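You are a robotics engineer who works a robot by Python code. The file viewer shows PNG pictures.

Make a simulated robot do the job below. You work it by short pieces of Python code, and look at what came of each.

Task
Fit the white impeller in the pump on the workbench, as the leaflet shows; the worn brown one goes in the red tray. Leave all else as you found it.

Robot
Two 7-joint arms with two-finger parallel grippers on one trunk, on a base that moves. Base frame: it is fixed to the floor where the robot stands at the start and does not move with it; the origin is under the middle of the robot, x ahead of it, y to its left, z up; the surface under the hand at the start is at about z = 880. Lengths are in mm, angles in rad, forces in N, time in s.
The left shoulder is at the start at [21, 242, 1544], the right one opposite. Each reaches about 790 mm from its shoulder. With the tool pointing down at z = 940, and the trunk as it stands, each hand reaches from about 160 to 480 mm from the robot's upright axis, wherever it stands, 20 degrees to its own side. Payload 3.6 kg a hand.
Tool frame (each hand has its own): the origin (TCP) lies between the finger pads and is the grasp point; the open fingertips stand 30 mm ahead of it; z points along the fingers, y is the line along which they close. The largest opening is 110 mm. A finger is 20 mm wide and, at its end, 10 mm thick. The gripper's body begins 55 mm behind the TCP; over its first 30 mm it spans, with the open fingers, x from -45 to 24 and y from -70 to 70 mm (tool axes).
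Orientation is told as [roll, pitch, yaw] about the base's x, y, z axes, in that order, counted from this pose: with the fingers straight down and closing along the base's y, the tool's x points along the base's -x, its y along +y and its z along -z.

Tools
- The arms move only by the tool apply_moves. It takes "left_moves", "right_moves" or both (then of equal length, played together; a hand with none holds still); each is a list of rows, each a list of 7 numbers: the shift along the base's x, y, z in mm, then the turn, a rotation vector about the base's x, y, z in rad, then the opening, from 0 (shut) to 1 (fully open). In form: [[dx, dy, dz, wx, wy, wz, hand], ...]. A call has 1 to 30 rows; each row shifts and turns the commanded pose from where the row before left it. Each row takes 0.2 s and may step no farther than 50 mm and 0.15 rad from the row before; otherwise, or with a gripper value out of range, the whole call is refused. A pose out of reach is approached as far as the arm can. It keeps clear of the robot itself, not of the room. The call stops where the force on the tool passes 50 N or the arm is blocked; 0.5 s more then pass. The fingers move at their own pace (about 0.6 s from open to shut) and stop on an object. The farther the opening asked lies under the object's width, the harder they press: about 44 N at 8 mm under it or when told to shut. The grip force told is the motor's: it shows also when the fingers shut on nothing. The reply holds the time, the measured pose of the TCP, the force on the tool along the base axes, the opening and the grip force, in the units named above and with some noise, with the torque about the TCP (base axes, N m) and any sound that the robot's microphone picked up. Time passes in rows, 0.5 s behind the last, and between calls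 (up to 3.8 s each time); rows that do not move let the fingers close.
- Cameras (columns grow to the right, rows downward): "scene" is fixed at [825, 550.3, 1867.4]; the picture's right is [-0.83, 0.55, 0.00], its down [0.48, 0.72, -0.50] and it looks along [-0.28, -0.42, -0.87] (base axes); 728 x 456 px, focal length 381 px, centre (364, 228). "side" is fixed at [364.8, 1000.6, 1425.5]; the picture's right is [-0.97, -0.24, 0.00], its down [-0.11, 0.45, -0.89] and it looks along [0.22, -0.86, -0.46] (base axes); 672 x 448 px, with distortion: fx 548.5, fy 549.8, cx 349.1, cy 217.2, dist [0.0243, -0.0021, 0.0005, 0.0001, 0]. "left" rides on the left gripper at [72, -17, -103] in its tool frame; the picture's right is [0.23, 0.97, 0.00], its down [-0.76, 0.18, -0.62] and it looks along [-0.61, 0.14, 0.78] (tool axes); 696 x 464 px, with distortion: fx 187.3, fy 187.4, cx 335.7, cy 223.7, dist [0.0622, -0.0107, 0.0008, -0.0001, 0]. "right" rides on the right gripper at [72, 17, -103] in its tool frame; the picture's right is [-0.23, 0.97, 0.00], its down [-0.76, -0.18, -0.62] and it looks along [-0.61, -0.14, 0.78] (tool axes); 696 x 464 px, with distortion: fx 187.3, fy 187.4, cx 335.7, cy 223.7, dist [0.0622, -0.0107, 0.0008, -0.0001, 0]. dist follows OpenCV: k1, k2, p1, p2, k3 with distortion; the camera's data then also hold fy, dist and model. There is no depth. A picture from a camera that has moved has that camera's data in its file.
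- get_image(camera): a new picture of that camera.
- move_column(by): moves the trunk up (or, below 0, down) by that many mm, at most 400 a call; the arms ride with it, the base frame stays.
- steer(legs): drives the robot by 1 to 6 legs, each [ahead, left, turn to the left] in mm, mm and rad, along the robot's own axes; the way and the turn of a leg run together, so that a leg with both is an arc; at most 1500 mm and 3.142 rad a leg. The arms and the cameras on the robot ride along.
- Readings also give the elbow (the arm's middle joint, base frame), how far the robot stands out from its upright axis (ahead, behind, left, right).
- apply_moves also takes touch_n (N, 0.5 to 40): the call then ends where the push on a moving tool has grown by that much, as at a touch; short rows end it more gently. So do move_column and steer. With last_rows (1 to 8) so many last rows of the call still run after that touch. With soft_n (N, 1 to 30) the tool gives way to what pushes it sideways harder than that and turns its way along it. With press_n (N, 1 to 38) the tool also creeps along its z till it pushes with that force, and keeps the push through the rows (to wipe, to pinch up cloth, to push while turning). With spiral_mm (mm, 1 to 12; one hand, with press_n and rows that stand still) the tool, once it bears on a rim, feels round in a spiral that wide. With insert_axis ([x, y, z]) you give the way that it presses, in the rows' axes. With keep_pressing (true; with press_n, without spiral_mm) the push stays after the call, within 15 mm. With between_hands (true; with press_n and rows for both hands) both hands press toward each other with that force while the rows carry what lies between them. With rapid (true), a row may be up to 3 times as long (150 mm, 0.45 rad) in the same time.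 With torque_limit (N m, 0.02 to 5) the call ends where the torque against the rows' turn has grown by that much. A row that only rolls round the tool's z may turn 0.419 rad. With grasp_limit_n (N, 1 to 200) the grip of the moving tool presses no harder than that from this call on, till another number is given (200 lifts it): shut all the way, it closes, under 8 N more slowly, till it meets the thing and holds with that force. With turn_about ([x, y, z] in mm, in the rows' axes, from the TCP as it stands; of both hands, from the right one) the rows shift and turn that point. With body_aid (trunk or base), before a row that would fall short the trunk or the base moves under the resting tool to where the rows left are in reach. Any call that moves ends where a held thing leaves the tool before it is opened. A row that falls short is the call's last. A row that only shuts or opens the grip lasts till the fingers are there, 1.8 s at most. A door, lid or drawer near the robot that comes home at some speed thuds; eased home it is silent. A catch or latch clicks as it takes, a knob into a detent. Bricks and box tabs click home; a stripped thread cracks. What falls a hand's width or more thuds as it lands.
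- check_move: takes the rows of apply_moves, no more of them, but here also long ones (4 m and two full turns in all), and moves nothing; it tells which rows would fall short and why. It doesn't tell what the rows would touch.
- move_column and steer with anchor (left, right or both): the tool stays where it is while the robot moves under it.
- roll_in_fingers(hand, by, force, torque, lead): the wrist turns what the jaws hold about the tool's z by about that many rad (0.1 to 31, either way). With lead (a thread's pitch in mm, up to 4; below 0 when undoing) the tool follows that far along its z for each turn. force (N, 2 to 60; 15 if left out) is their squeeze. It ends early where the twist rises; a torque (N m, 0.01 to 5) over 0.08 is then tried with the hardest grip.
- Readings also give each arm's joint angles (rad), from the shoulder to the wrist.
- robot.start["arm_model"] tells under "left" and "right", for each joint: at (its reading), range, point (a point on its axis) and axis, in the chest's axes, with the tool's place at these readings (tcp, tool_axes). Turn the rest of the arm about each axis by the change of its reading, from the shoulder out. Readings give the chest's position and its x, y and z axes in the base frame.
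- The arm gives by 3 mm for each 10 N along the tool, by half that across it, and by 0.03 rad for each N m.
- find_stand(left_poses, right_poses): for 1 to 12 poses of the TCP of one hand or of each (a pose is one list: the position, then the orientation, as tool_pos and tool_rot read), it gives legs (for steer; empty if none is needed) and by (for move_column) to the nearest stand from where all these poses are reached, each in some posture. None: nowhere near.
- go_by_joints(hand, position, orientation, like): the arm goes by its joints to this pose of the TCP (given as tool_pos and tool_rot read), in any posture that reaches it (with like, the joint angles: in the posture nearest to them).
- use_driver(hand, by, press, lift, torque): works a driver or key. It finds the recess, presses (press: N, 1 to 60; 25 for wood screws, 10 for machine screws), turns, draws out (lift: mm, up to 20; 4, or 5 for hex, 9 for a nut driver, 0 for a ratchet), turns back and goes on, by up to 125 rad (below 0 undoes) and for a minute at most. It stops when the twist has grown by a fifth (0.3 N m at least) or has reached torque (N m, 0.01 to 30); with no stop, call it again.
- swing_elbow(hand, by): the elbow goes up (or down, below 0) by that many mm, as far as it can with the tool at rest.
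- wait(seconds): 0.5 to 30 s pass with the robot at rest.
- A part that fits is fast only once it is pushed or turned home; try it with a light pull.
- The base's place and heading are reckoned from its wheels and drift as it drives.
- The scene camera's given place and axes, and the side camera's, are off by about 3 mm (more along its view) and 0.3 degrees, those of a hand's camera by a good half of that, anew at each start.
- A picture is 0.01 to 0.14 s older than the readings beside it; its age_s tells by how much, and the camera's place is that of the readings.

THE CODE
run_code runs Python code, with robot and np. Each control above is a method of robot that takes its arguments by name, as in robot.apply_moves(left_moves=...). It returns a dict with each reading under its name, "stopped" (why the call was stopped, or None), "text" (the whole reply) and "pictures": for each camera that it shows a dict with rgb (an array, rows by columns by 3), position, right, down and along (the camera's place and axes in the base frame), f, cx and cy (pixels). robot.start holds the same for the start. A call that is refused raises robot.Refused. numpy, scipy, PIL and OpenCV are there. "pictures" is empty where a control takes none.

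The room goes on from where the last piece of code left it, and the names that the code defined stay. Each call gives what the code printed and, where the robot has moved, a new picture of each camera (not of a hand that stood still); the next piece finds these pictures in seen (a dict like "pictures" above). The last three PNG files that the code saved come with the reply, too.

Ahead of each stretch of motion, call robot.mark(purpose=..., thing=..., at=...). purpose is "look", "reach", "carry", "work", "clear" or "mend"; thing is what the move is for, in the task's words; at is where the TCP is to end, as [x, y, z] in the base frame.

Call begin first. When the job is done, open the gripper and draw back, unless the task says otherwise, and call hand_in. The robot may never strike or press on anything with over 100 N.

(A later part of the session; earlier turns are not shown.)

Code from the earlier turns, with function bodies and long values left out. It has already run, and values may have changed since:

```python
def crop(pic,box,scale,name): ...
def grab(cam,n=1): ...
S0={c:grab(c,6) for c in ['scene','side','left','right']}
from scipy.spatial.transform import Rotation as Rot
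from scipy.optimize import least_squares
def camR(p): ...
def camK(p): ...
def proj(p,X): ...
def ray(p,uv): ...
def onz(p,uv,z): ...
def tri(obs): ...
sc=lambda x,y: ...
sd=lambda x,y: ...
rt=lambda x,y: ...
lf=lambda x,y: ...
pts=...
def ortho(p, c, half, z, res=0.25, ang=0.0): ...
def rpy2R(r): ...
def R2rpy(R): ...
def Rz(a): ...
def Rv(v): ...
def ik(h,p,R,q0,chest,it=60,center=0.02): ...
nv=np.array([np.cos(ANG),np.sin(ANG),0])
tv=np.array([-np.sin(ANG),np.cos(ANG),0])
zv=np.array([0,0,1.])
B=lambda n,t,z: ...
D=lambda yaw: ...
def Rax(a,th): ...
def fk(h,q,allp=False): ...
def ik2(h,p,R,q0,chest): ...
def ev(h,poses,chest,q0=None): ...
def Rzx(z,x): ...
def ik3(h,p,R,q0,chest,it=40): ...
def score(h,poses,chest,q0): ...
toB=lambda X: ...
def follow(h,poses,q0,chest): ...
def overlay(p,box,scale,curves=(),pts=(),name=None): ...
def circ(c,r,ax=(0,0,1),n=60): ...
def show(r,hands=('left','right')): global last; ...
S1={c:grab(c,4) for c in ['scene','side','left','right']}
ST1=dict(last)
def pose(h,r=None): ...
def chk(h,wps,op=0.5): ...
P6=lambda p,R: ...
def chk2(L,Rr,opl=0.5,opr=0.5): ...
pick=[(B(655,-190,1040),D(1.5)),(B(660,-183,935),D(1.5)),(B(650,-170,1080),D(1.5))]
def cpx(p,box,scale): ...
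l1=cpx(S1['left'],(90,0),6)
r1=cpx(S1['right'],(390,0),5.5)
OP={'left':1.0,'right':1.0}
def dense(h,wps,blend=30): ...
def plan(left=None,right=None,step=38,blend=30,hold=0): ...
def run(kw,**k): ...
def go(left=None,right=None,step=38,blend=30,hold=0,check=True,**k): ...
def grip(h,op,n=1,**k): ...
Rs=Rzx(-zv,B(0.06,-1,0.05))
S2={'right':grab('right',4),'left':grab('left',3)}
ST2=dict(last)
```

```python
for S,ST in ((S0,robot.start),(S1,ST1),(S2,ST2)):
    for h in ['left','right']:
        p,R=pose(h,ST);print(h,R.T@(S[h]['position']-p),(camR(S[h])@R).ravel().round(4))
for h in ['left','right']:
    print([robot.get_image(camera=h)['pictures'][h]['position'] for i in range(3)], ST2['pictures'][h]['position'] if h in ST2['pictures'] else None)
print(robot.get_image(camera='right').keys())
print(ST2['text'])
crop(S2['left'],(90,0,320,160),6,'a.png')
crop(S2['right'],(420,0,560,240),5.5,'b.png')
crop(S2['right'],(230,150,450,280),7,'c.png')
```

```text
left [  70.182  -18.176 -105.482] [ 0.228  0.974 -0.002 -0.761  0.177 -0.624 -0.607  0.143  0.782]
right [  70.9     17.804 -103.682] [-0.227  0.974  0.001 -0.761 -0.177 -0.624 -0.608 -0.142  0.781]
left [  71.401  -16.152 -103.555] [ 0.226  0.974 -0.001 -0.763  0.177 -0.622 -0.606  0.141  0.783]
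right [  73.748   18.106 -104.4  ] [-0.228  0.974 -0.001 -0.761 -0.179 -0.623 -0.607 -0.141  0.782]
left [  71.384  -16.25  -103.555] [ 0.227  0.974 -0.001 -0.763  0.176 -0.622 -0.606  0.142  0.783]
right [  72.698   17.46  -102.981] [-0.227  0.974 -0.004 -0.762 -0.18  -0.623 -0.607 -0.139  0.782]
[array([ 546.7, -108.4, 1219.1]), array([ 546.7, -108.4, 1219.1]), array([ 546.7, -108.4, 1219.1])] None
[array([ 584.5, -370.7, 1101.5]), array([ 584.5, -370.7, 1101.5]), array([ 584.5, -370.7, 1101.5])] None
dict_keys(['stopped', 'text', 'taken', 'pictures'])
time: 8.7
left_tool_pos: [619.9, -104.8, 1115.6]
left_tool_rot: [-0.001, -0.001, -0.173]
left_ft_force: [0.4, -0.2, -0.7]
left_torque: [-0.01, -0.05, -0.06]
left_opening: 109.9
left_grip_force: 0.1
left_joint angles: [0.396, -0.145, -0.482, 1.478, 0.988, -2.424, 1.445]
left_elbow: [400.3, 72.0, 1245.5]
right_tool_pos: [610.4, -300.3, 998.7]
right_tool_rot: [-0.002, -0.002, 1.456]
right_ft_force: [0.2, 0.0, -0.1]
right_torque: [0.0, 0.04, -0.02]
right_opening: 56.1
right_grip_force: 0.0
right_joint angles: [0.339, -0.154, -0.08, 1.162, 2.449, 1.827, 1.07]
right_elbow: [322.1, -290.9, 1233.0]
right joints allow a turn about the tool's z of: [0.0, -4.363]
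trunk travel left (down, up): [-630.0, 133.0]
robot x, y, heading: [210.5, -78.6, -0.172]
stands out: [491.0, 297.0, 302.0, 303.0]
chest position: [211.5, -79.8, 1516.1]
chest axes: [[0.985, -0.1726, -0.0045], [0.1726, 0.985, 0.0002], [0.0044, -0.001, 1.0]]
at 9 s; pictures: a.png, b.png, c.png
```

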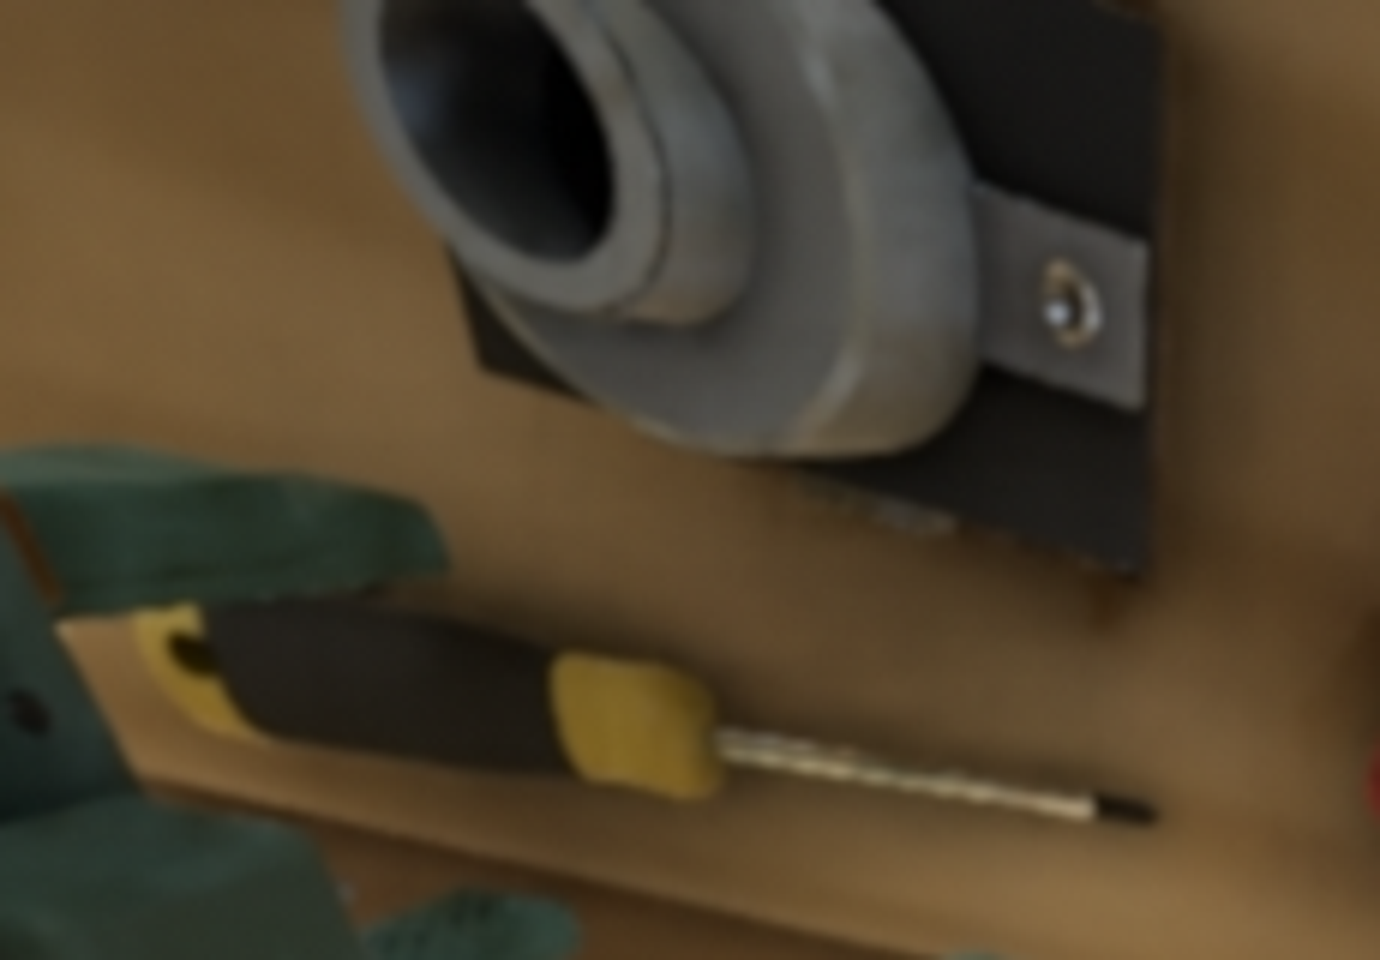

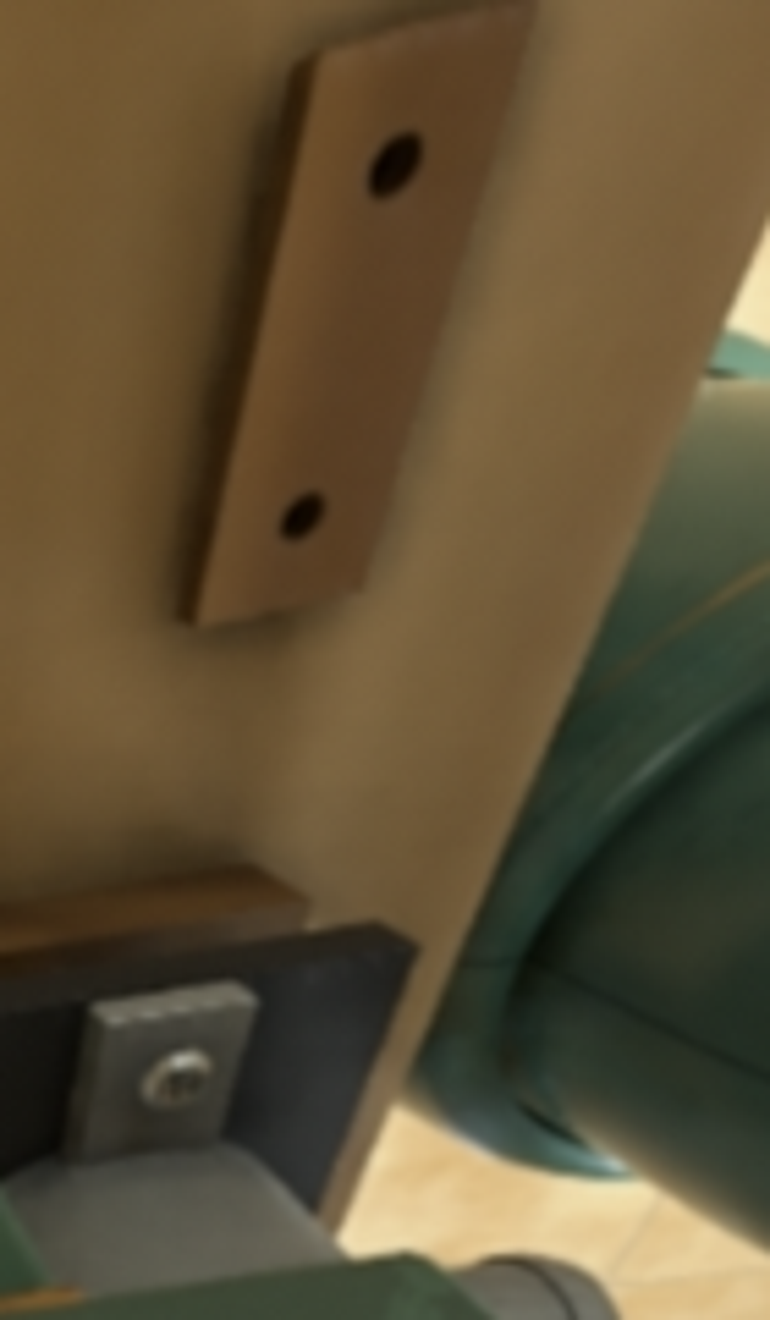

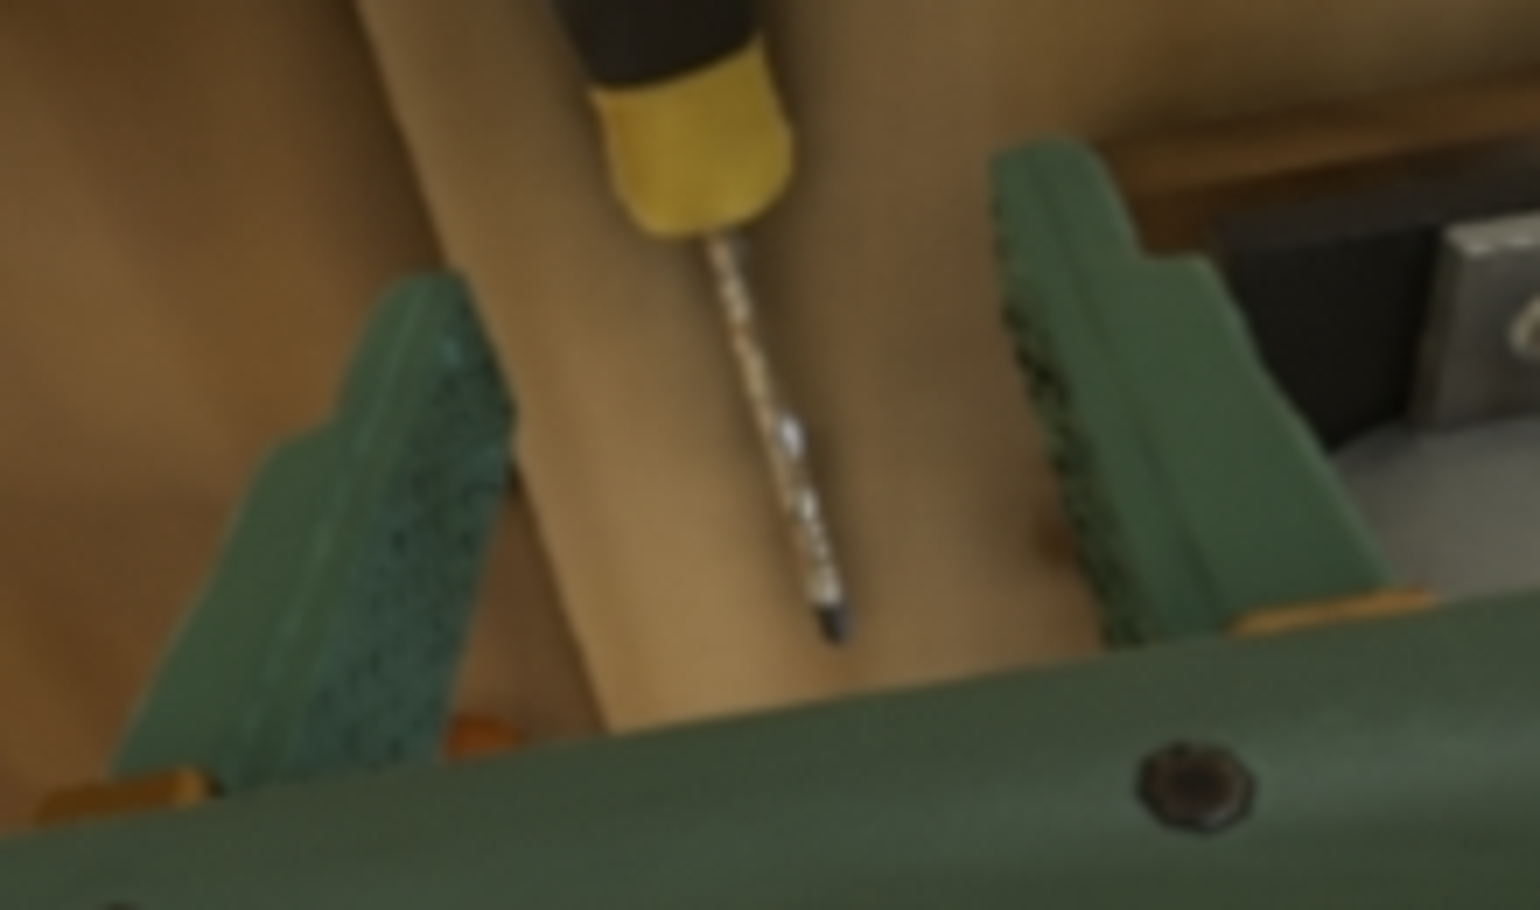

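```python
def _orth(M):
    u,s,vt=np.linalg.svd(np.array(M,float));return u@vt
HE0={'right':(np.array([72.3,16.9,-103.]),_orth([[-0.227,0.974,0],[-0.761,-0.1775,-0.6237],[-0.6074,-0.1416,0.7817]])),
     'left':(np.array([72.3,-16.9,-103.]),_orth([[0.227,0.974,0],[-0.761,0.1775,-0.6237],[-0.6074,0.1416,0.7817]]))}
HE={'left':np.zeros(6),'right':np.zeros(6)}
def hcam(h,pic,pR,he=None):
    he=HE[h] if he is None else he;p,R=pR
    Rc=HE0[h][1]@Rv(he[3:]).T@R.T
    q=dict(pic);q.update(position=p+R@(HE0[h][0]+he[:3]),right=Rc[0],down=Rc[1],along=Rc[2]);return q
V={}
def addview(name,h,pic,st): V[name]=dict(h=h,pic=pic,pose=pose(h,st),open=st[h+'_opening'],st={k:v for k,v in st.items() if k!='pictures'})
def C(name,he=None): v=V[name];return hcam(v['h'],v['pic'],v['pose'],he)
def CT(name,he=None): v=V[name];return hcam(v['h'],v['pic'],(np.zeros(3),np.eye(3)),he)
for i,(S,ST) in enumerate(((S0,robot.start),(S1,ST1),(S2,ST2))):
    addview(f'l{i}','left',S['left'],ST);addview(f'r{i}','right',S['right'],ST)
def px(box,scale,x,y): return np.array([box[0]+(x+.5)/scale-.5,box[1]+(y+.5)/scale-.5])
OB={'tip':{'l1':px((90,0),6,1161,816),'l2':px((90,0),6,1158,816),'r1':px((390,0),5.5,1279,468),'r2':px((230,150),7,839,645)},
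'hang':{'l1':px((90,0),6,197,655),'r1':px((390,0),5.5,440,759),'r2':px((230,0),4.5,328,327)},
'hole1':{'r1':px((390,0),5.5,543,20),'r2':px((420,0),5.5,395,164)},
'blk':{'r1':px((390,0),5.5,466,131),'r2':px((420,0),5.5,318,54)},
'screwR':{'r1':px((390,0),5.5,1350,6),'r2':px((420,0),5.5,182,1085)},
}
for k,o in OB.items():
    for f in (C,lambda n:V[n]['pic']):
        X,r=tri([(f(n),u) for n,u in o.items()]);print(k,toB(X),r.round(1))
sil={'r2':[px((230,0),4.5,*u) for u in [(213,295),(222,335),(242,382),(283,487),(318,595),(345,665),(381,733),(393,790),(413,265),(425,320),(445,460),(472,560),(482,630),(489,698),(510,768)]],
'r1':[px((390,0),5.5,*u) for u in [(415,686),(540,650),(620,625),(683,614),(770,580),(400,825),(460,800),(560,768),(630,741),(695,710),(765,697)]],
'l1':[px((90,0),6,*u) for u in [(190,562),(300,585),(430,612),(565,652),(660,662),(265,738),(400,760),(500,772),(595,781),(680,798)]]}
def lined(c,u,P,d):
    v=ray(c,u);o=c['position'];n_=np.cross(v,d);n_/=np.linalg.norm(n_)
    s=np.linalg.lstsq(np.c_[d,-v],o-P,rcond=None)[0][0]
    return s,(o-P)@n_
for f in (C,lambda n:V[n]['pic']):
    def res(x):
        P=B(*x[:3]);d=B(x[3],-1,x[4]);d/=np.linalg.norm(d);out=[]
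        for n,u in OB['tip'].items():out+=list(proj(f(n),P)[0]-u)
        for n,us in sil.items():
            for u in us:
                s,dd=lined(f(n),u,P,d);out.append(abs(dd)-np.interp(s,[106,125,150,185],x[5:9]))
        return np.array(out)
    s=least_squares(res,[649,-71,910,0.06,0.05,12,12,15,15]);print(s.x,np.std(s.fun))
    P=B(*s.x[:3]);d=B(s.x[3],-1,s.x[4]);d/=np.linalg.norm(d)
    print([lined(f('r2'),px((230,0),4.5,*u),P,d) for u in [(305,200),(242,382),(381,733),(489,698)]],lined(f('l1'),px((90,0),6,716,742),P,d))
```

```text
tip [650.655 -72.333 908.102] [-0.3  0.9  0.1  1.  -0.5 -0.3  1.9  0. ]
tip [649.587 -71.227 909.586] [-0.1  0.3  0.2  0.4 -1.2  0.1  1.9  1.7]
hang [ 663.25  -263.073  933.352] [-0.5  1.9 -1.1  0.3  1.4  0.2]
hang [ 662.375 -263.012  933.486] [-1.3  0.8 -2.7  0.8  1.2  1.5]
hole1 [ 531.189 -260.946  909.405] [-1.3  1.   1.4  1.2]
hole1 [ 529.994 -260.847  911.583] [-2.6  1.8  2.5  2.3]
blk [ 543.933 -272.488  910.327] [-1.4  1.3  1.5  1.1]
blk [ 542.892 -272.428  912.702] [-2.6  2.3  2.6  2. ]
screwR [ 561.392 -166.743  967.926] [-0.7 -0.1  0.4  1. ]
screwR [ 559.63  -165.631  968.62 ] [-2.2 -0.2  1.2  2.9]
[651.163 -72.368 908.548   0.08    0.039  14.054  12.605  15.304  16.561] 1.229101073347991
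[(np.float64(206.53947194743486), np.float64(1.9383621225986347)), (np.float64(188.77949469481166), np.float64(-16.672660330776914)), (np.float64(125.18166539454299), np.float64(-13.388224605825789)), (np.float64(125.44456431781536), np.float64(11.754836762082162))] (np.float64(101.83417156961895), np.float64(1.419727065095197))
[650.022 -71.225 909.933   0.079   0.045  14.073  12.398  15.257  16.279] 0.8809760492578007
[(np.float64(208.02341265282834), np.float64(2.1809204366259487)), (np.float64(190.51044213081138), np.float64(-16.14623233936895)), (np.float64(127.6790477151924), np.float64(-12.867323195540003)), (np.float64(127.98588839562679), np.float64(11.963742363589601))] (np.float64(101.3988288573311), np.float64(0.5294872896253703))
at 9 s; pictures: none, as the robot has not moved
```

```python
def fingers(op):
    out=[]
    for s in (-1,1):
        y=s*op/2
        out.append(np.array([[10,y,-40],[10,y,0],[10,y,30],[-10,y,30],[-10,y,0],[-10,y,-40]],float))
        out.append(np.array([[10,y,30],[10,y+s*10,30],[10,y+s*10,10]],float))
    return out
def gam(p,g=0.7):
    q=dict(p);a=p.get('rgbf',p['rgb']).astype(np.float32);q['rgb']=(255*(np.clip(a,0,255)/255)**g).astype(np.uint8);return q
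overlay(gam(CT('r1')),(160,145,520,315),4.5,fingers(110),name='a.png')
overlay(gam(CT('r2')),(230,150,450,300),7,fingers(56.1),name='b.png')
overlay(gam(CT('l0')),(160,145,520,315),4.5,fingers(110),name='c.png')
```

```text
at 9 s; pictures: a.png, b.png, c.png
```

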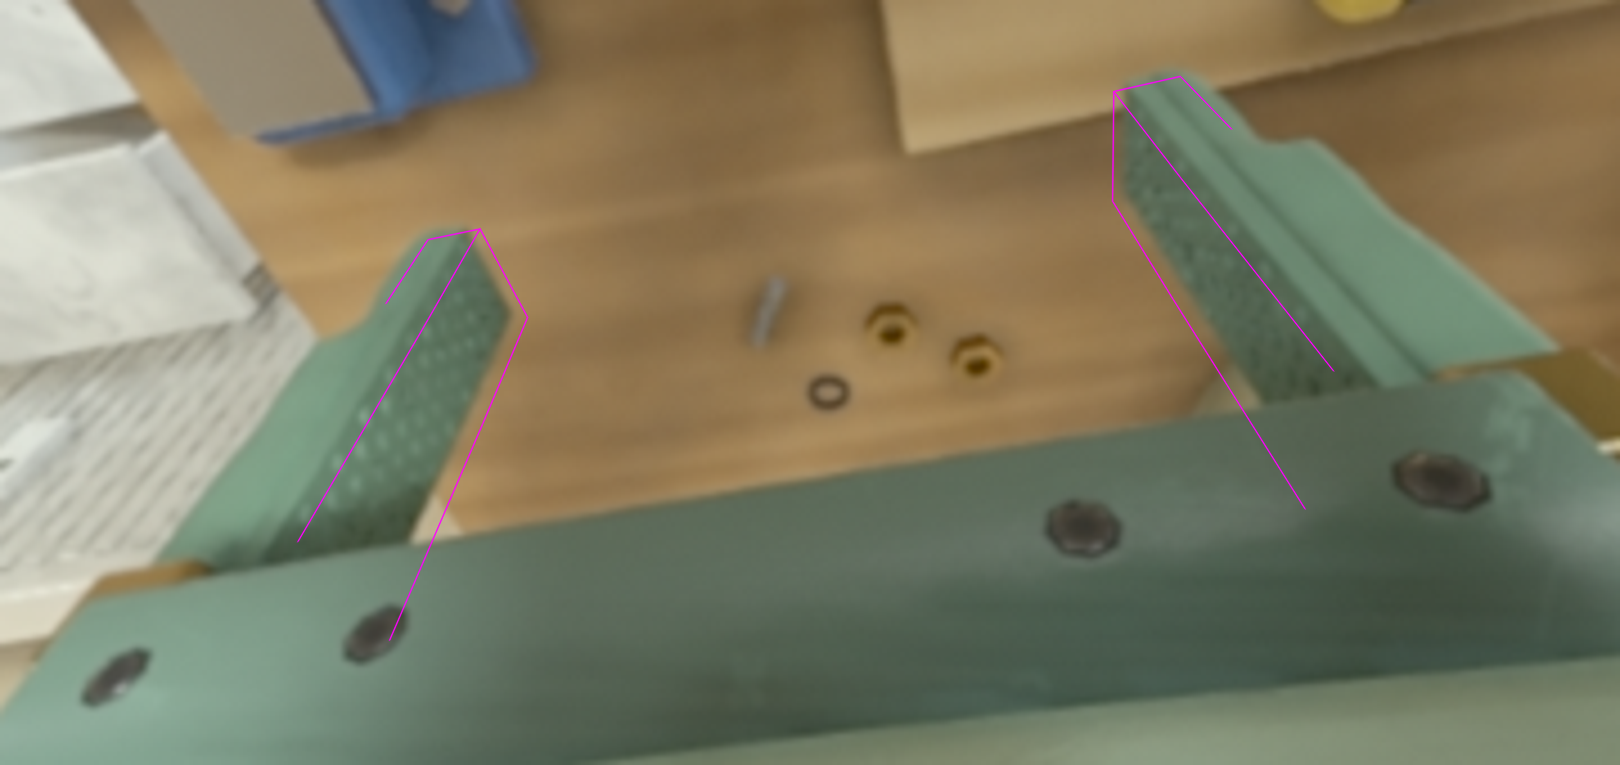

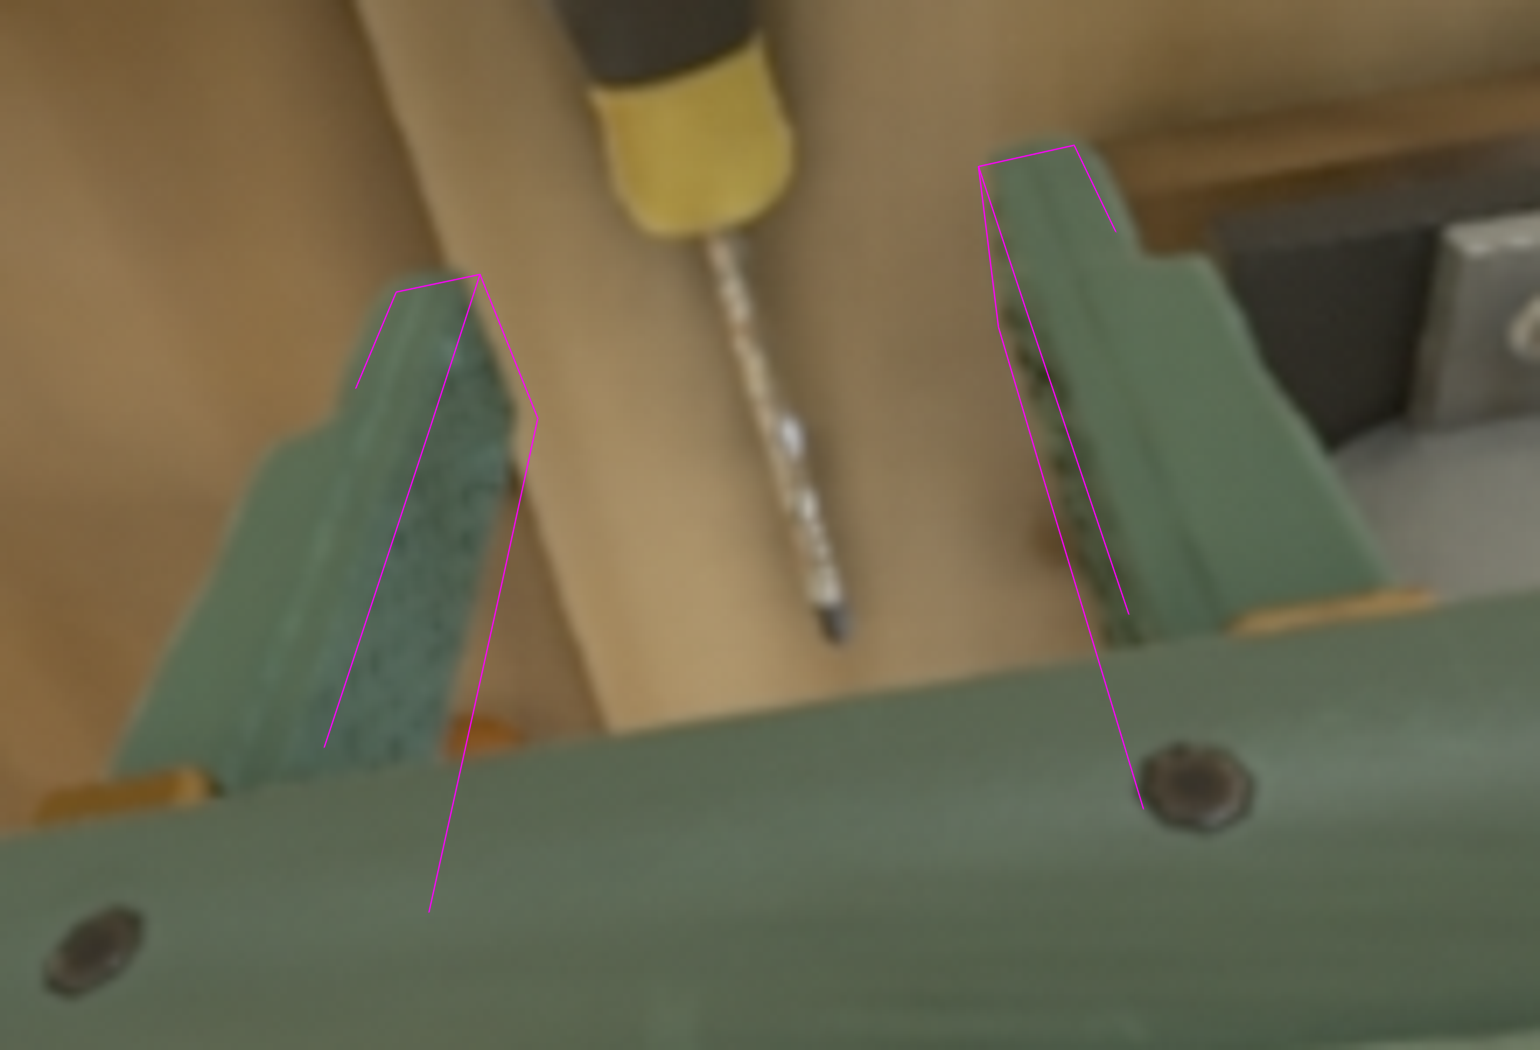

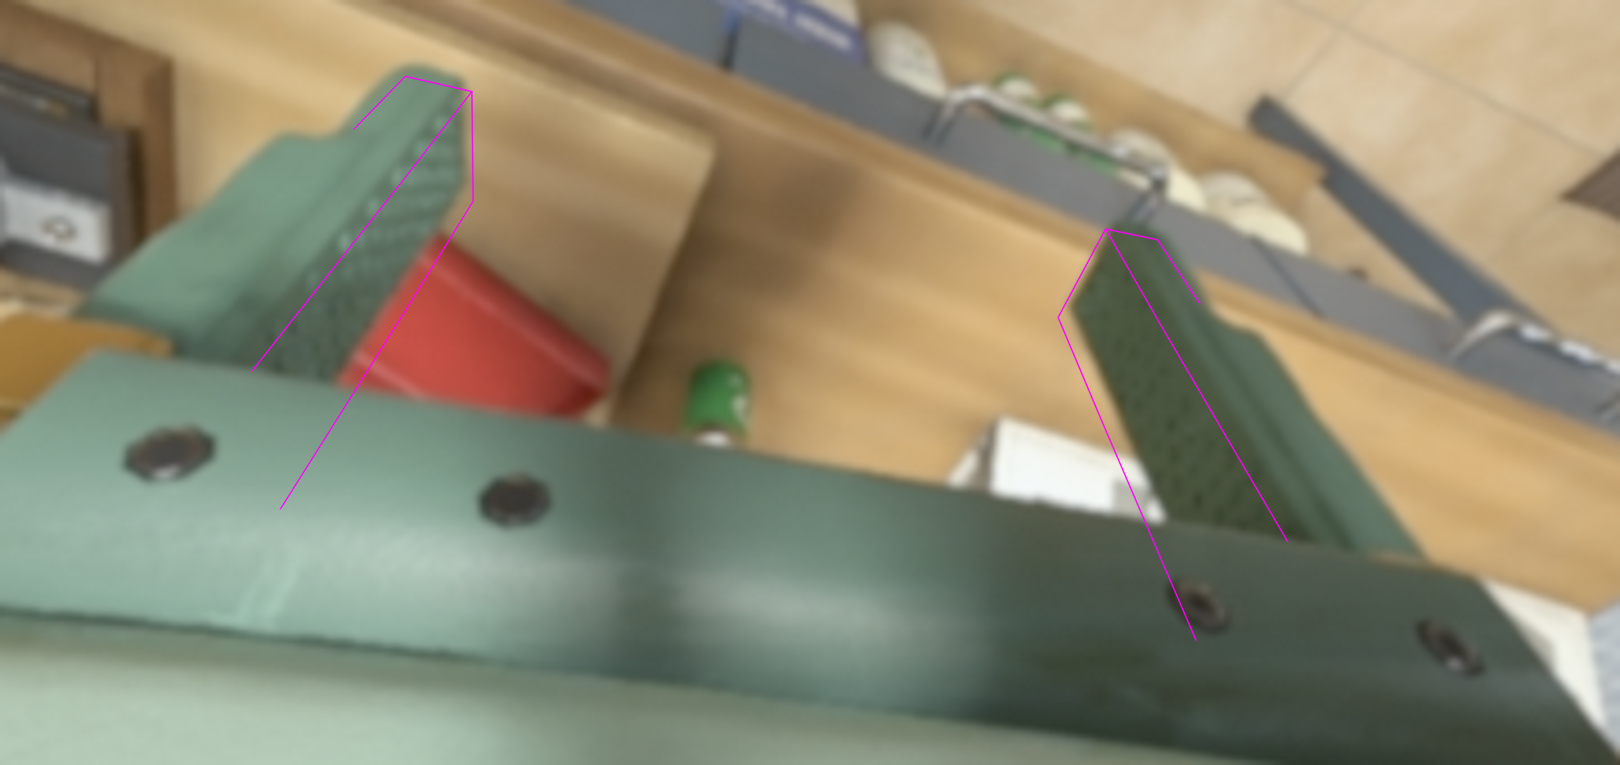

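```python
def darkc(p,uv,r=13):
    a=p['rgbf'];x,y=int(round(uv[0])),int(round(uv[1]));w=a[y-r:y+r+1,x-r:x+r+1]
    g=(w[...,1]-w[...,0])/(w.sum(-1)+20);ring=np.median(np.r_[g[0],g[-1],g[:,0],g[:,-1]]);cen=np.median(g[r-2:r+3,r-2:r+3])
    m=np.clip(((ring-g)/(ring-cen)-0.3)/0.4,0,1);Y,X=np.mgrid[-r:r+1,-r:r+1]
    return np.array([x+(m*X).sum()/m.sum(),y+(m*Y).sum()/m.sum()])
bx=(160,145)
BS={'right':[darkc(S1['right'],px(bx,4.5,*u)) for u in [(116,678),(376,633),(1083,528),(1441,481)]],
    'left':[darkc(S0['left'],px(bx,4.5,*u)) for u in [(170,453),(515,499),(1198,605),(1449,646)]]}
print(BS)
# finger tip corners: (view, side, front(+1)/back(-1), pixel)
FC=[('r1',-1,1,px(bx,4.5,469,232)),('r1',-1,-1,px(bx,4.5,513,314)),('r1',1,1,px(bx,4.5,1122,87)),('r1',1,-1,px(bx,4.5,1123,190)),
('r2',-1,1,px((230,150),7,464,274)),('r2',-1,-1,px((230,150),7,518,408)),('r2',1,1,px((230,150),7,989,157)),('r2',1,-1,px((230,150),7,1004,312)),
('l0',-1,1,px(bx,4.5,464,79)),('l0',-1,-1,px(bx,4.5,464,187)),('l0',1,1,px(bx,4.5,1117,219)),('l0',1,-1,px(bx,4.5,1071,303))]
OB={k:dict(v) for k,v in OB.items()}
nm={id(S0['scene']):'scene',id(S0['side']):'side',id(S0['left']):'l0',id(S0['right']):'r0'}
for k,o in pts.items():
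    if k in('impeller','shaft0','tray2','tray3','board FL'):continue
    for p,u in o:OB.setdefault(k,{})[nm[id(p)]]=u-0.42
OB['blk'].update(r0=rt(409,332)[1]-.4,l0=lf(138,241)[1]-.4)
OB['hole2'].update(r2=px((420,0),5.5,302,516))
OB['hang'].update(r0=rt(423,581)[1]-.4)
OB['screwL'].update(l1=px((90,0),6,1067,305))
OB['screwR'].update(l0=lf(421,506)[1]-.4)
OB['imp']={'r0':rt(277,441)[1]-.4,'r1':px((390,0),5.5,162,481)}
OB['plateBR']={'l1':px((90,0),6,486,369),'r1':px((390,0),5.5,1098,289),'scene':sc(427,402)[1]-.4}
OB['plateBL']={'l1':px((90,0),6,1144,574),'scene':sc(497,573)[1]-.4,'side':sd(589,499)[1]-.4}
OB['plateFR']={'r2':px((420,0),5.5,417,945),'l0':lf(370,380)[1]-.4}
OB['earBR']={'r2':px((420,0),5.5,103,1022),'r1':px((390,0),5.5,1217,110)}
OB['orange']={'r1':px((390,0),5.5,1404,857),'side':sd(121,514)[1]-.4,'scene':sc(196,788)[1]-.4}
FIX={'scene':S0['scene'],'side':S0['side']}
def BA(verbose=True):
    global HE,WP,VP,BAx
    names=[k for k in OB if len(OB[k])>=2];views=sorted({v for k in names for v in OB[k] if v in V})
    X0=[tri([(FIX[v] if v in FIX else C(v),u) for v,u in OB[k].items()])[0] for k in names]
    def unpack(x):
        he={'left':x[:6],'right':x[6:12]};g=x[12:19];dr=x[19:22];fx={'scene':x[22:28],'side':x[28:34]}
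        vp={v:x[34+6*i:40+6*i] for i,v in enumerate(views)};P=x[34+6*len(views):].reshape(-1,3);return he,g,dr,fx,vp,P
    def cams(x):
        he,g,dr,fx,vp,P=unpack(x);cs={}
        for v in views:
            p,R=V[v]['pose'];cs[v]=hcam(V[v]['h'],V[v]['pic'],(p+vp[v][:3],Rv(vp[v][3:])@R),he[V[v]['h']])
        for v in FIX:
            q=dict(FIX[v]);Rc=camR(q)@Rv(fx[v][3:]).T;q.update(position=q['position']+fx[v][:3],right=Rc[0],down=Rc[1],along=Rc[2]);cs[v]=q
        for v in cs:
            if v in('scene','side','l0','r0'):
                q=cs[v];Rd=Rz(dr[2]);Rc=camR(q)@Rd.T;c0=np.array([210,-79,0.]);q.update(position=Rd@(q['position']-c0)+c0+[dr[0],dr[1],0],right=Rc[0],down=Rc[1],along=Rc[2])
        return cs
    idx={v:[i for i,k in enumerate(names) if v in OB[k]] for v in views+list(FIX)}
    uvs={v:np.array([OB[names[i]][v] for i in idx[v]]) for v in idx}
    def res(x):
        he,g,dr,fx,vp,P=unpack(x);cs=cams(x);out=[]
        for v in idx:out.append(((proj(cs[v],P[idx[v]])-uvs[v])/0.4).ravel())
        for v,s,f,u in FC:out.append((proj(CT(v,he[V[v]['h']]),[f*g[0],s*(V[v]['open']/2+g[1]),g[2]])[0]-u)/0.5)
        for h,v in(('left','l0'),('right','r1')):
            out.append(((proj(CT(v,he[h]),[[g[3],y,g[4]] for y in(-g[6],-g[5],g[5],g[6])])-np.array(BS[h]))/0.3).ravel())
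            out.append(he[h]/np.r_[[1.5]*3,[0.003]*3])
        out.append((g-[9.7,1.5,30,24,-62,27,48])/[1,1,0.4,3,4,10,10]);out.append(dr/[4,4,0.01])
        for v in fx:out.append(fx[v]/np.r_[[3]*3,[0.005]*3])
        for v in vp:out.append(vp[v]/np.r_[[0.3]*3,[0.001]*3])
        return np.concatenate(out)
    x0=np.r_[HE['left'],HE['right'],[9.7,1.5,30,24,-62,27,48],np.zeros(15+6*len(views)),np.ravel(X0)]
    s=least_squares(res,x0,x_scale='jac',loss='soft_l1',f_scale=1.5,max_nfev=25);BAx=s
    he,g,dr,fx,vp,P=unpack(s.x);HE=he;WP=dict(zip(names,P));VP=vp;cs=cams(s.x)
    global CS;CS=cs
    if verbose:
        for h in he:print(h,he[h][:3],he[h][3:]*1000)
        print('g',g,'drift',dr,'rms',np.sqrt(np.mean(s.fun**2)))
        for v in vp:print(v,vp[v][:3],vp[v][3:]*1000)
        for k in names:print(k,toB(WP[k]).round(1),{v:(proj(cs[v],WP[k])[0]-u).round(1).tolist() for v,u in OB[k].items()})
BA()
```

```text
{'right': [array([182.674, 292.877]), array([243.137, 285.518]), array([400.124, 261.909]), array([479.293, 251.332])], 'left': [array([197.236, 245.089]), array([273.751, 256.424]), array([425.937, 278.527]), array([484.946, 285.188])]}
left [-1.716 -0.159 -0.679] [-2.165 -3.76   2.409]
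right [-1.58  -0.073  1.357] [-1.085 -0.03  -1.251]
g [  9.314   1.277  29.977  23.965 -65.004  25.433  46.437] drift [-0.28  -1.801  0.006] rms 1.0720401886321835
l0 [ 0.067 -0.084  0.11 ] [-0.312 -0.338  0.446]
l1 [ 0.129 -0.044 -0.017] [-0.034 -0.19   0.512]
l2 [ 0.004  0.105 -0.024] [ 0.261 -0.008  0.015]
r0 [-0.056  0.063 -0.014] [ 0.354  0.247 -0.263]
r1 [-0.105 -0.065 -0.064] [-0.497 -0.163  0.438]
r2 [-0.025  0.016  0.019] [-0.23   0.404 -0.556]
tip [652.3 -72.  907.6] {'l1': [0.0, -0.3], 'l2': [0.3, -0.0], 'r1': [-0.1, 0.4], 'r2': [0.4, 0.0], 'scene': [0.0, 0.1], 'side': [-0.0, -0.5]}
hang [ 663.7 -261.8  933.4] {'l1': [0.1, 0.2], 'r1': [0.4, -0.2], 'r2': [-0.0, -0.1], 'r0': [-0.6, -0.2]}
hole1 [ 532.2 -260.2  908.8] {'r1': [-0.1, 0.2], 'r2': [0.1, 0.1], 'side': [-0.3, 0.2], 'r0': [0.2, -0.2], 'l0': [-0.1, -0.1]}
blk [ 544.4 -271.6  909.1] {'r1': [-0.4, -0.0], 'r2': [0.5, -0.1], 'r0': [0.3, 0.5], 'l0': [0.5, 0.5]}
screwR [ 562.1 -166.6  966.9] {'r1': [-0.0, -0.7], 'r2': [-0.4, -0.2], 'l0': [-0.2, 0.7]}
inlet top [ 562.7 -123.9 1028.2] {'scene': [-0.2, -0.0], 'side': [0.2, -0.1], 'l0': [0.1, -0.0]}
screwL [562.1 -78.6 965.5] {'scene': [-0.0, 0.0], 'side': [0.2, -0.1], 'l0': [0.1, -0.0], 'l1': [-0.0, 0.0]}
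board FR [ 479.5 -420.9  902.3] {'side': [-0.1, -0.0], 'r0': [-0.0, -0.0]}
board BR [ 707.5 -422.8  899.9] {'scene': [-0.3, -0.1], 'side': [0.1, 0.0], 'r0': [0.1, -0.1]}
board BL [706.  116.4 897.4] {'scene': [0.0, -0.1], 'side': [-0.0, 0.0]}
hole2 [ 532.2 -224.3  908.6] {'side': [0.1, -0.2], 'r0': [0.0, -0.2], 'l0': [-0.0, 0.0], 'r2': [-0.1, -0.0]}
green [605.5 166.9 939.2] {'scene': [-0.0, 0.2], 'side': [-0.0, -0.2], 'r0': [-0.0, -0.1]}
spout [ 507.3 -122.8  981.1] {'side': [-0.2, 0.4], 'r0': [0.1, -0.0], 'l0': [-0.1, 0.0]}
tray1 [551.7  14.2 926.4] {'scene': [-0.1, -0.0], 'side': [0.7, 0.4], 'r0': [0.1, 0.6]}
tray4 [630.6 -21.5 925.7] {'scene': [0.1, -0.1], 'side': [-0.1, 0.1]}
imp [ 587.5 -331.5  920.5] {'r0': [-0.3, -0.2], 'r1': [0.2, 0.1]}
plateBR [ 595.4 -176.6  955.8] {'l1': [-0.0, 0.1], 'r1': [-0.0, -0.1], 'scene': [-0.1, -0.1]}
plateBL [596.2 -68.  954.6] {'l1': [-0.2, -0.0], 'scene': [0.5, 0.5], 'side': [-0.2, -0.2]}
plateFR [ 529.1 -177.1  956.4] {'r2': [-0.3, 0.3], 'l0': [-0.3, -0.7]}
earBR [ 572.4 -176.3  962.7] {'r2': [-0.0, -0.0], 'r1': [0.0, -0.0]}
orange [747.3 -22.9 940. ] {'r1': [0.0, 0.1], 'side': [-0.1, 0.2], 'scene': [0.2, -0.2]}
at 9 s; pictures: none, as the robot has not moved
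```

```python
BS['right'][0]=px(bx,4.5,116,678);BS['left'][3]=px(bx,4.5,1449,646)
OB.pop('board BL');OB.pop('board FR');OB.pop('tray1')
BA()
def fitsd(x0):
    def res(x):
        P=B(*x[:3]);d=B(x[3],-1,x[4]);d/=np.linalg.norm(d);out=[]
        for n,u in OB['tip'].items():out+=list(proj(CS[n],P)[0]-u)
        for n,us in sil.items():
            for u in us:
                s,dd=lined(CS[n],u,P,d);out.append(abs(dd)-np.interp(s,[106,125,150,185],x[5:9]))
        for n,u in (('l1',px((90,0),6,730,744)),('l1',px((90,0),6,1098,806)),('r1',px((390,0),5.5,1217,488)),('r1',px((390,0),5.5,850,610)),('r2',px((230,150),7,724,245))):
            out.append(lined(CS[n],u,P,d)[1])
        return np.array(out)
    return least_squares(res,x0,loss='soft_l1',f_scale=0.5)
s=fitsd([649,-71,910,0.06,0.05,12,12,15,15]);print(s.x,s.fun.round(1))
P=B(*s.x[:3]);d=B(s.x[3],-1,s.x[4]);d/=np.linalg.norm(d)
print([np.round(lined(CS['r2'],px((230,0),4.5,*u),P,d),1) for u in [(305,200),(242,382),(381,733),(489,698)]],lined(CS['l1'],px((90,0),6,716,742),P,d))
for n in sil:print(n,[tuple(np.round(lined(CS[n],u,P,d),1).tolist()) for u in sil[n]])
SD_P,SD_d=P,d
```

```text
left [-1.593 -0.166 -0.904] [-1.492 -3.48   0.263]
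right [-1.616 -0.058  1.239] [-1.862  0.377  0.123]
g [  9.315   1.318  30.006  23.618 -64.939  25.561  46.526] drift [-0.694 -2.11   0.006] rms 0.568450046498222
l0 [ 0.008 -0.107  0.1  ] [-0.227 -0.199  0.096]
l1 [ 0.108 -0.021 -0.032] [ 0.043 -0.157  0.196]
l2 [ 0.022  0.1   -0.018] [ 0.245 -0.049  0.03 ]
r0 [-0.012  0.089  0.005] [0.24  0.095 0.059]
r1 [-0.172 -0.087 -0.107] [-0.715 -0.002  0.707]
r2 [0.037 0.021 0.054] [-0.211  0.352 -0.354]
tip [652.3 -72.  907.8] {'l1': [-0.0, -0.1], 'l2': [0.3, 0.0], 'r1': [-0.1, 0.3], 'r2': [0.4, 0.1], 'scene': [0.0, 0.1], 'side': [-0.0, -0.4]}
hang [ 663.7 -261.8  933.5] {'l1': [0.1, -0.0], 'r1': [0.4, -0.2], 'r2': [-0.2, -0.0], 'r0': [-0.6, -0.1]}
hole1 [ 532.2 -260.1  909.2] {'r1': [-0.1, 0.2], 'r2': [0.1, 0.1], 'side': [-0.2, 0.2], 'r0': [0.3, -0.1], 'l0': [-0.1, -0.2]}
blk [ 544.4 -271.6  909.5] {'r1': [-0.4, 0.0], 'r2': [0.5, -0.1], 'r0': [0.4, 0.6], 'l0': [0.5, 0.4]}
screwR [ 562.2 -166.6  967.2] {'r1': [-0.0, -0.7], 'r2': [-0.4, -0.2], 'l0': [-0.2, 0.7]}
inlet top [ 562.6 -123.8 1028.4] {'scene': [-0.2, -0.0], 'side': [0.2, -0.0], 'l0': [0.0, 0.0]}
screwL [562.  -78.7 965.6] {'scene': [-0.0, 0.0], 'side': [0.3, 0.0], 'l0': [-0.1, 0.0], 'l1': [0.0, 0.1]}
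board BR [ 707.4 -422.8  900. ] {'scene': [-0.2, -0.1], 'side': [0.1, 0.1], 'r0': [0.1, -0.0]}
hole2 [ 532.3 -224.3  908.9] {'side': [0.1, -0.2], 'r0': [0.1, -0.0], 'l0': [0.0, -0.0], 'r2': [-0.0, -0.0]}
green [605.5 166.8 939.6] {'scene': [-0.1, 0.1], 'side': [0.0, -0.1], 'r0': [-0.0, -0.1]}
spout [ 507.2 -122.9  981.3] {'side': [-0.2, 0.4], 'r0': [0.1, -0.0], 'l0': [-0.1, 0.0]}
tray4 [630.6 -21.3 926.3] {'scene': [0.1, -0.1], 'side': [-0.1, 0.1]}
imp [ 587.4 -331.4  920.6] {'r0': [-0.2, -0.2], 'r1': [0.1, 0.1]}
plateBR [ 595.5 -176.7  956.1] {'l1': [0.0, 0.1], 'r1': [-0.0, -0.2], 'scene': [-0.2, -0.1]}
plateBL [596.1 -68.  955. ] {'l1': [-0.1, 0.0], 'scene': [0.5, 0.5], 'side': [-0.1, -0.2]}
plateFR [ 529.2 -177.1  956.8] {'r2': [-0.2, 0.2], 'l0': [-0.2, -0.6]}
earBR [ 572.5 -176.3  963. ] {'r2': [0.0, 0.0], 'r1': [-0.0, 0.0]}
orange [747.5 -23.1 940.3] {'r1': [0.0, 0.1], 'side': [-0.1, 0.2], 'scene': [0.1, -0.3]}
[652.596 -71.984 907.898   0.069   0.072  14.125  12.237  15.216  15.863] [-0.   0.1  0.3  0.2 -0.2  0.5  0.3  0.2 -0.1  0.2 -0.1 -0.5 -0.5  0.2 -0.3 -0.8 -0.1  0.5 -0.2  0.1  0.1  0.1 -1.3 -0.1  0.1  0.  -0.3  1.1 -0.1  0.6 -0.1
 -0.7  0.9 -0.5 -0.   0.2 -0.5  0.3  0.3 -0.  -0.1 -0.4  0.2 -0.1  0.2 -0.1  0.7  0.2 -0.4 -0.   0.5  0.1 -0.4]
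[array([204.9,   2.3]), array([187.8, -15.5]), array([125.6, -12.1]), array([126.1,  12.4])] (np.float64(101.03759133830097), np.float64(-0.47482921748557694))
r2 [(198.4, -15.3), (193.8, -16.1), (187.8, -15.5), (172.7, -14.8), (154.9, -15.2), (141.3, -14.7), (125.6, -12.1), (112.3, -13.6), (194.6, 16.0), (188.0, 16.0), (169.3, 14.3), (152.7, 15.2), (139.9, 14.1), (126.1, 12.4), (109.3, 13.5)]
r1 [(189.6, 17.0), (159.5, 15.3), (140.8, 14.7), (126.4, 12.3), (107.0, 13.3), (197.2, -16.8), (181.8, -15.3), (157.3, -15.4), (140.4, -14.2), (125.0, -11.8), (109.3, -14.1)]
l1 [(196.4, 16.1), (177.4, 15.7), (154.0, 15.2), (129.2, 12.4), (110.2, 14.0), (191.5, -15.8), (166.3, -15.7), (146.8, -14.8), (127.6, -13.3), (110.1, -13.9)]
at 9 s; pictures: none, as the robot has not moved
```

```python
SD_d=B(0.066,-1,0.052);SD_d/=np.linalg.norm(SD_d)
g=SD_P+SD_d*114;print(toB(g))
Rs=Rzx(-zv,SD_d)
G_sd=np.array([g[0],g[1],934.5])
robot.mark(purpose='reach',thing='screwdriver',at=G_sd.round(1).tolist())
r=go(right=[(G_sd,Rs,0.42)],step=25)
r=grip('right',0.0)
def snap(name,h,n=4):
    addview(name,h,grab(h,n),last);return V[name]['pic']
snap('r3','right');snap('l3','left');PICK=pose('right')
crop(gam(V['r3']['pic']),(230,0,470,260),4.5,'a.png')
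crop(gam(V['l3']['pic']),(90,0,320,160),6,'b.png')
```

```text
[ 660.094 -185.583  913.805]
t 10.3 stopped: None
  right B [ 661.5 -183.9  935.2] rot [0.0, 0.003, 1.457] F [0.8, -0.3, 0.3] T [-0.02, 0.0, 0.01] open 45.9 grip 0.1 q [ 0.46 -0.19  0.04  0.75  2.52  1.44  1.22]
   ["right joints allow a turn about the tool's z of: [0.349, -4.363]"]
t 10.8 stopped: None
  right B [ 659.7 -183.3  934.8] rot [0.0, 0.002, 1.455] F [-0.1, 0.3, 0.2] T [0.03, 0.01, -0.03] open 25.9 grip 43.7 q [ 0.46 -0.19  0.04  0.74  2.52  1.43  1.22]
   ["right joints allow a turn about the tool's z of: [0.349, -4.363]"]
at 11 s; pictures: scene, right, side, a.png, b.png
```

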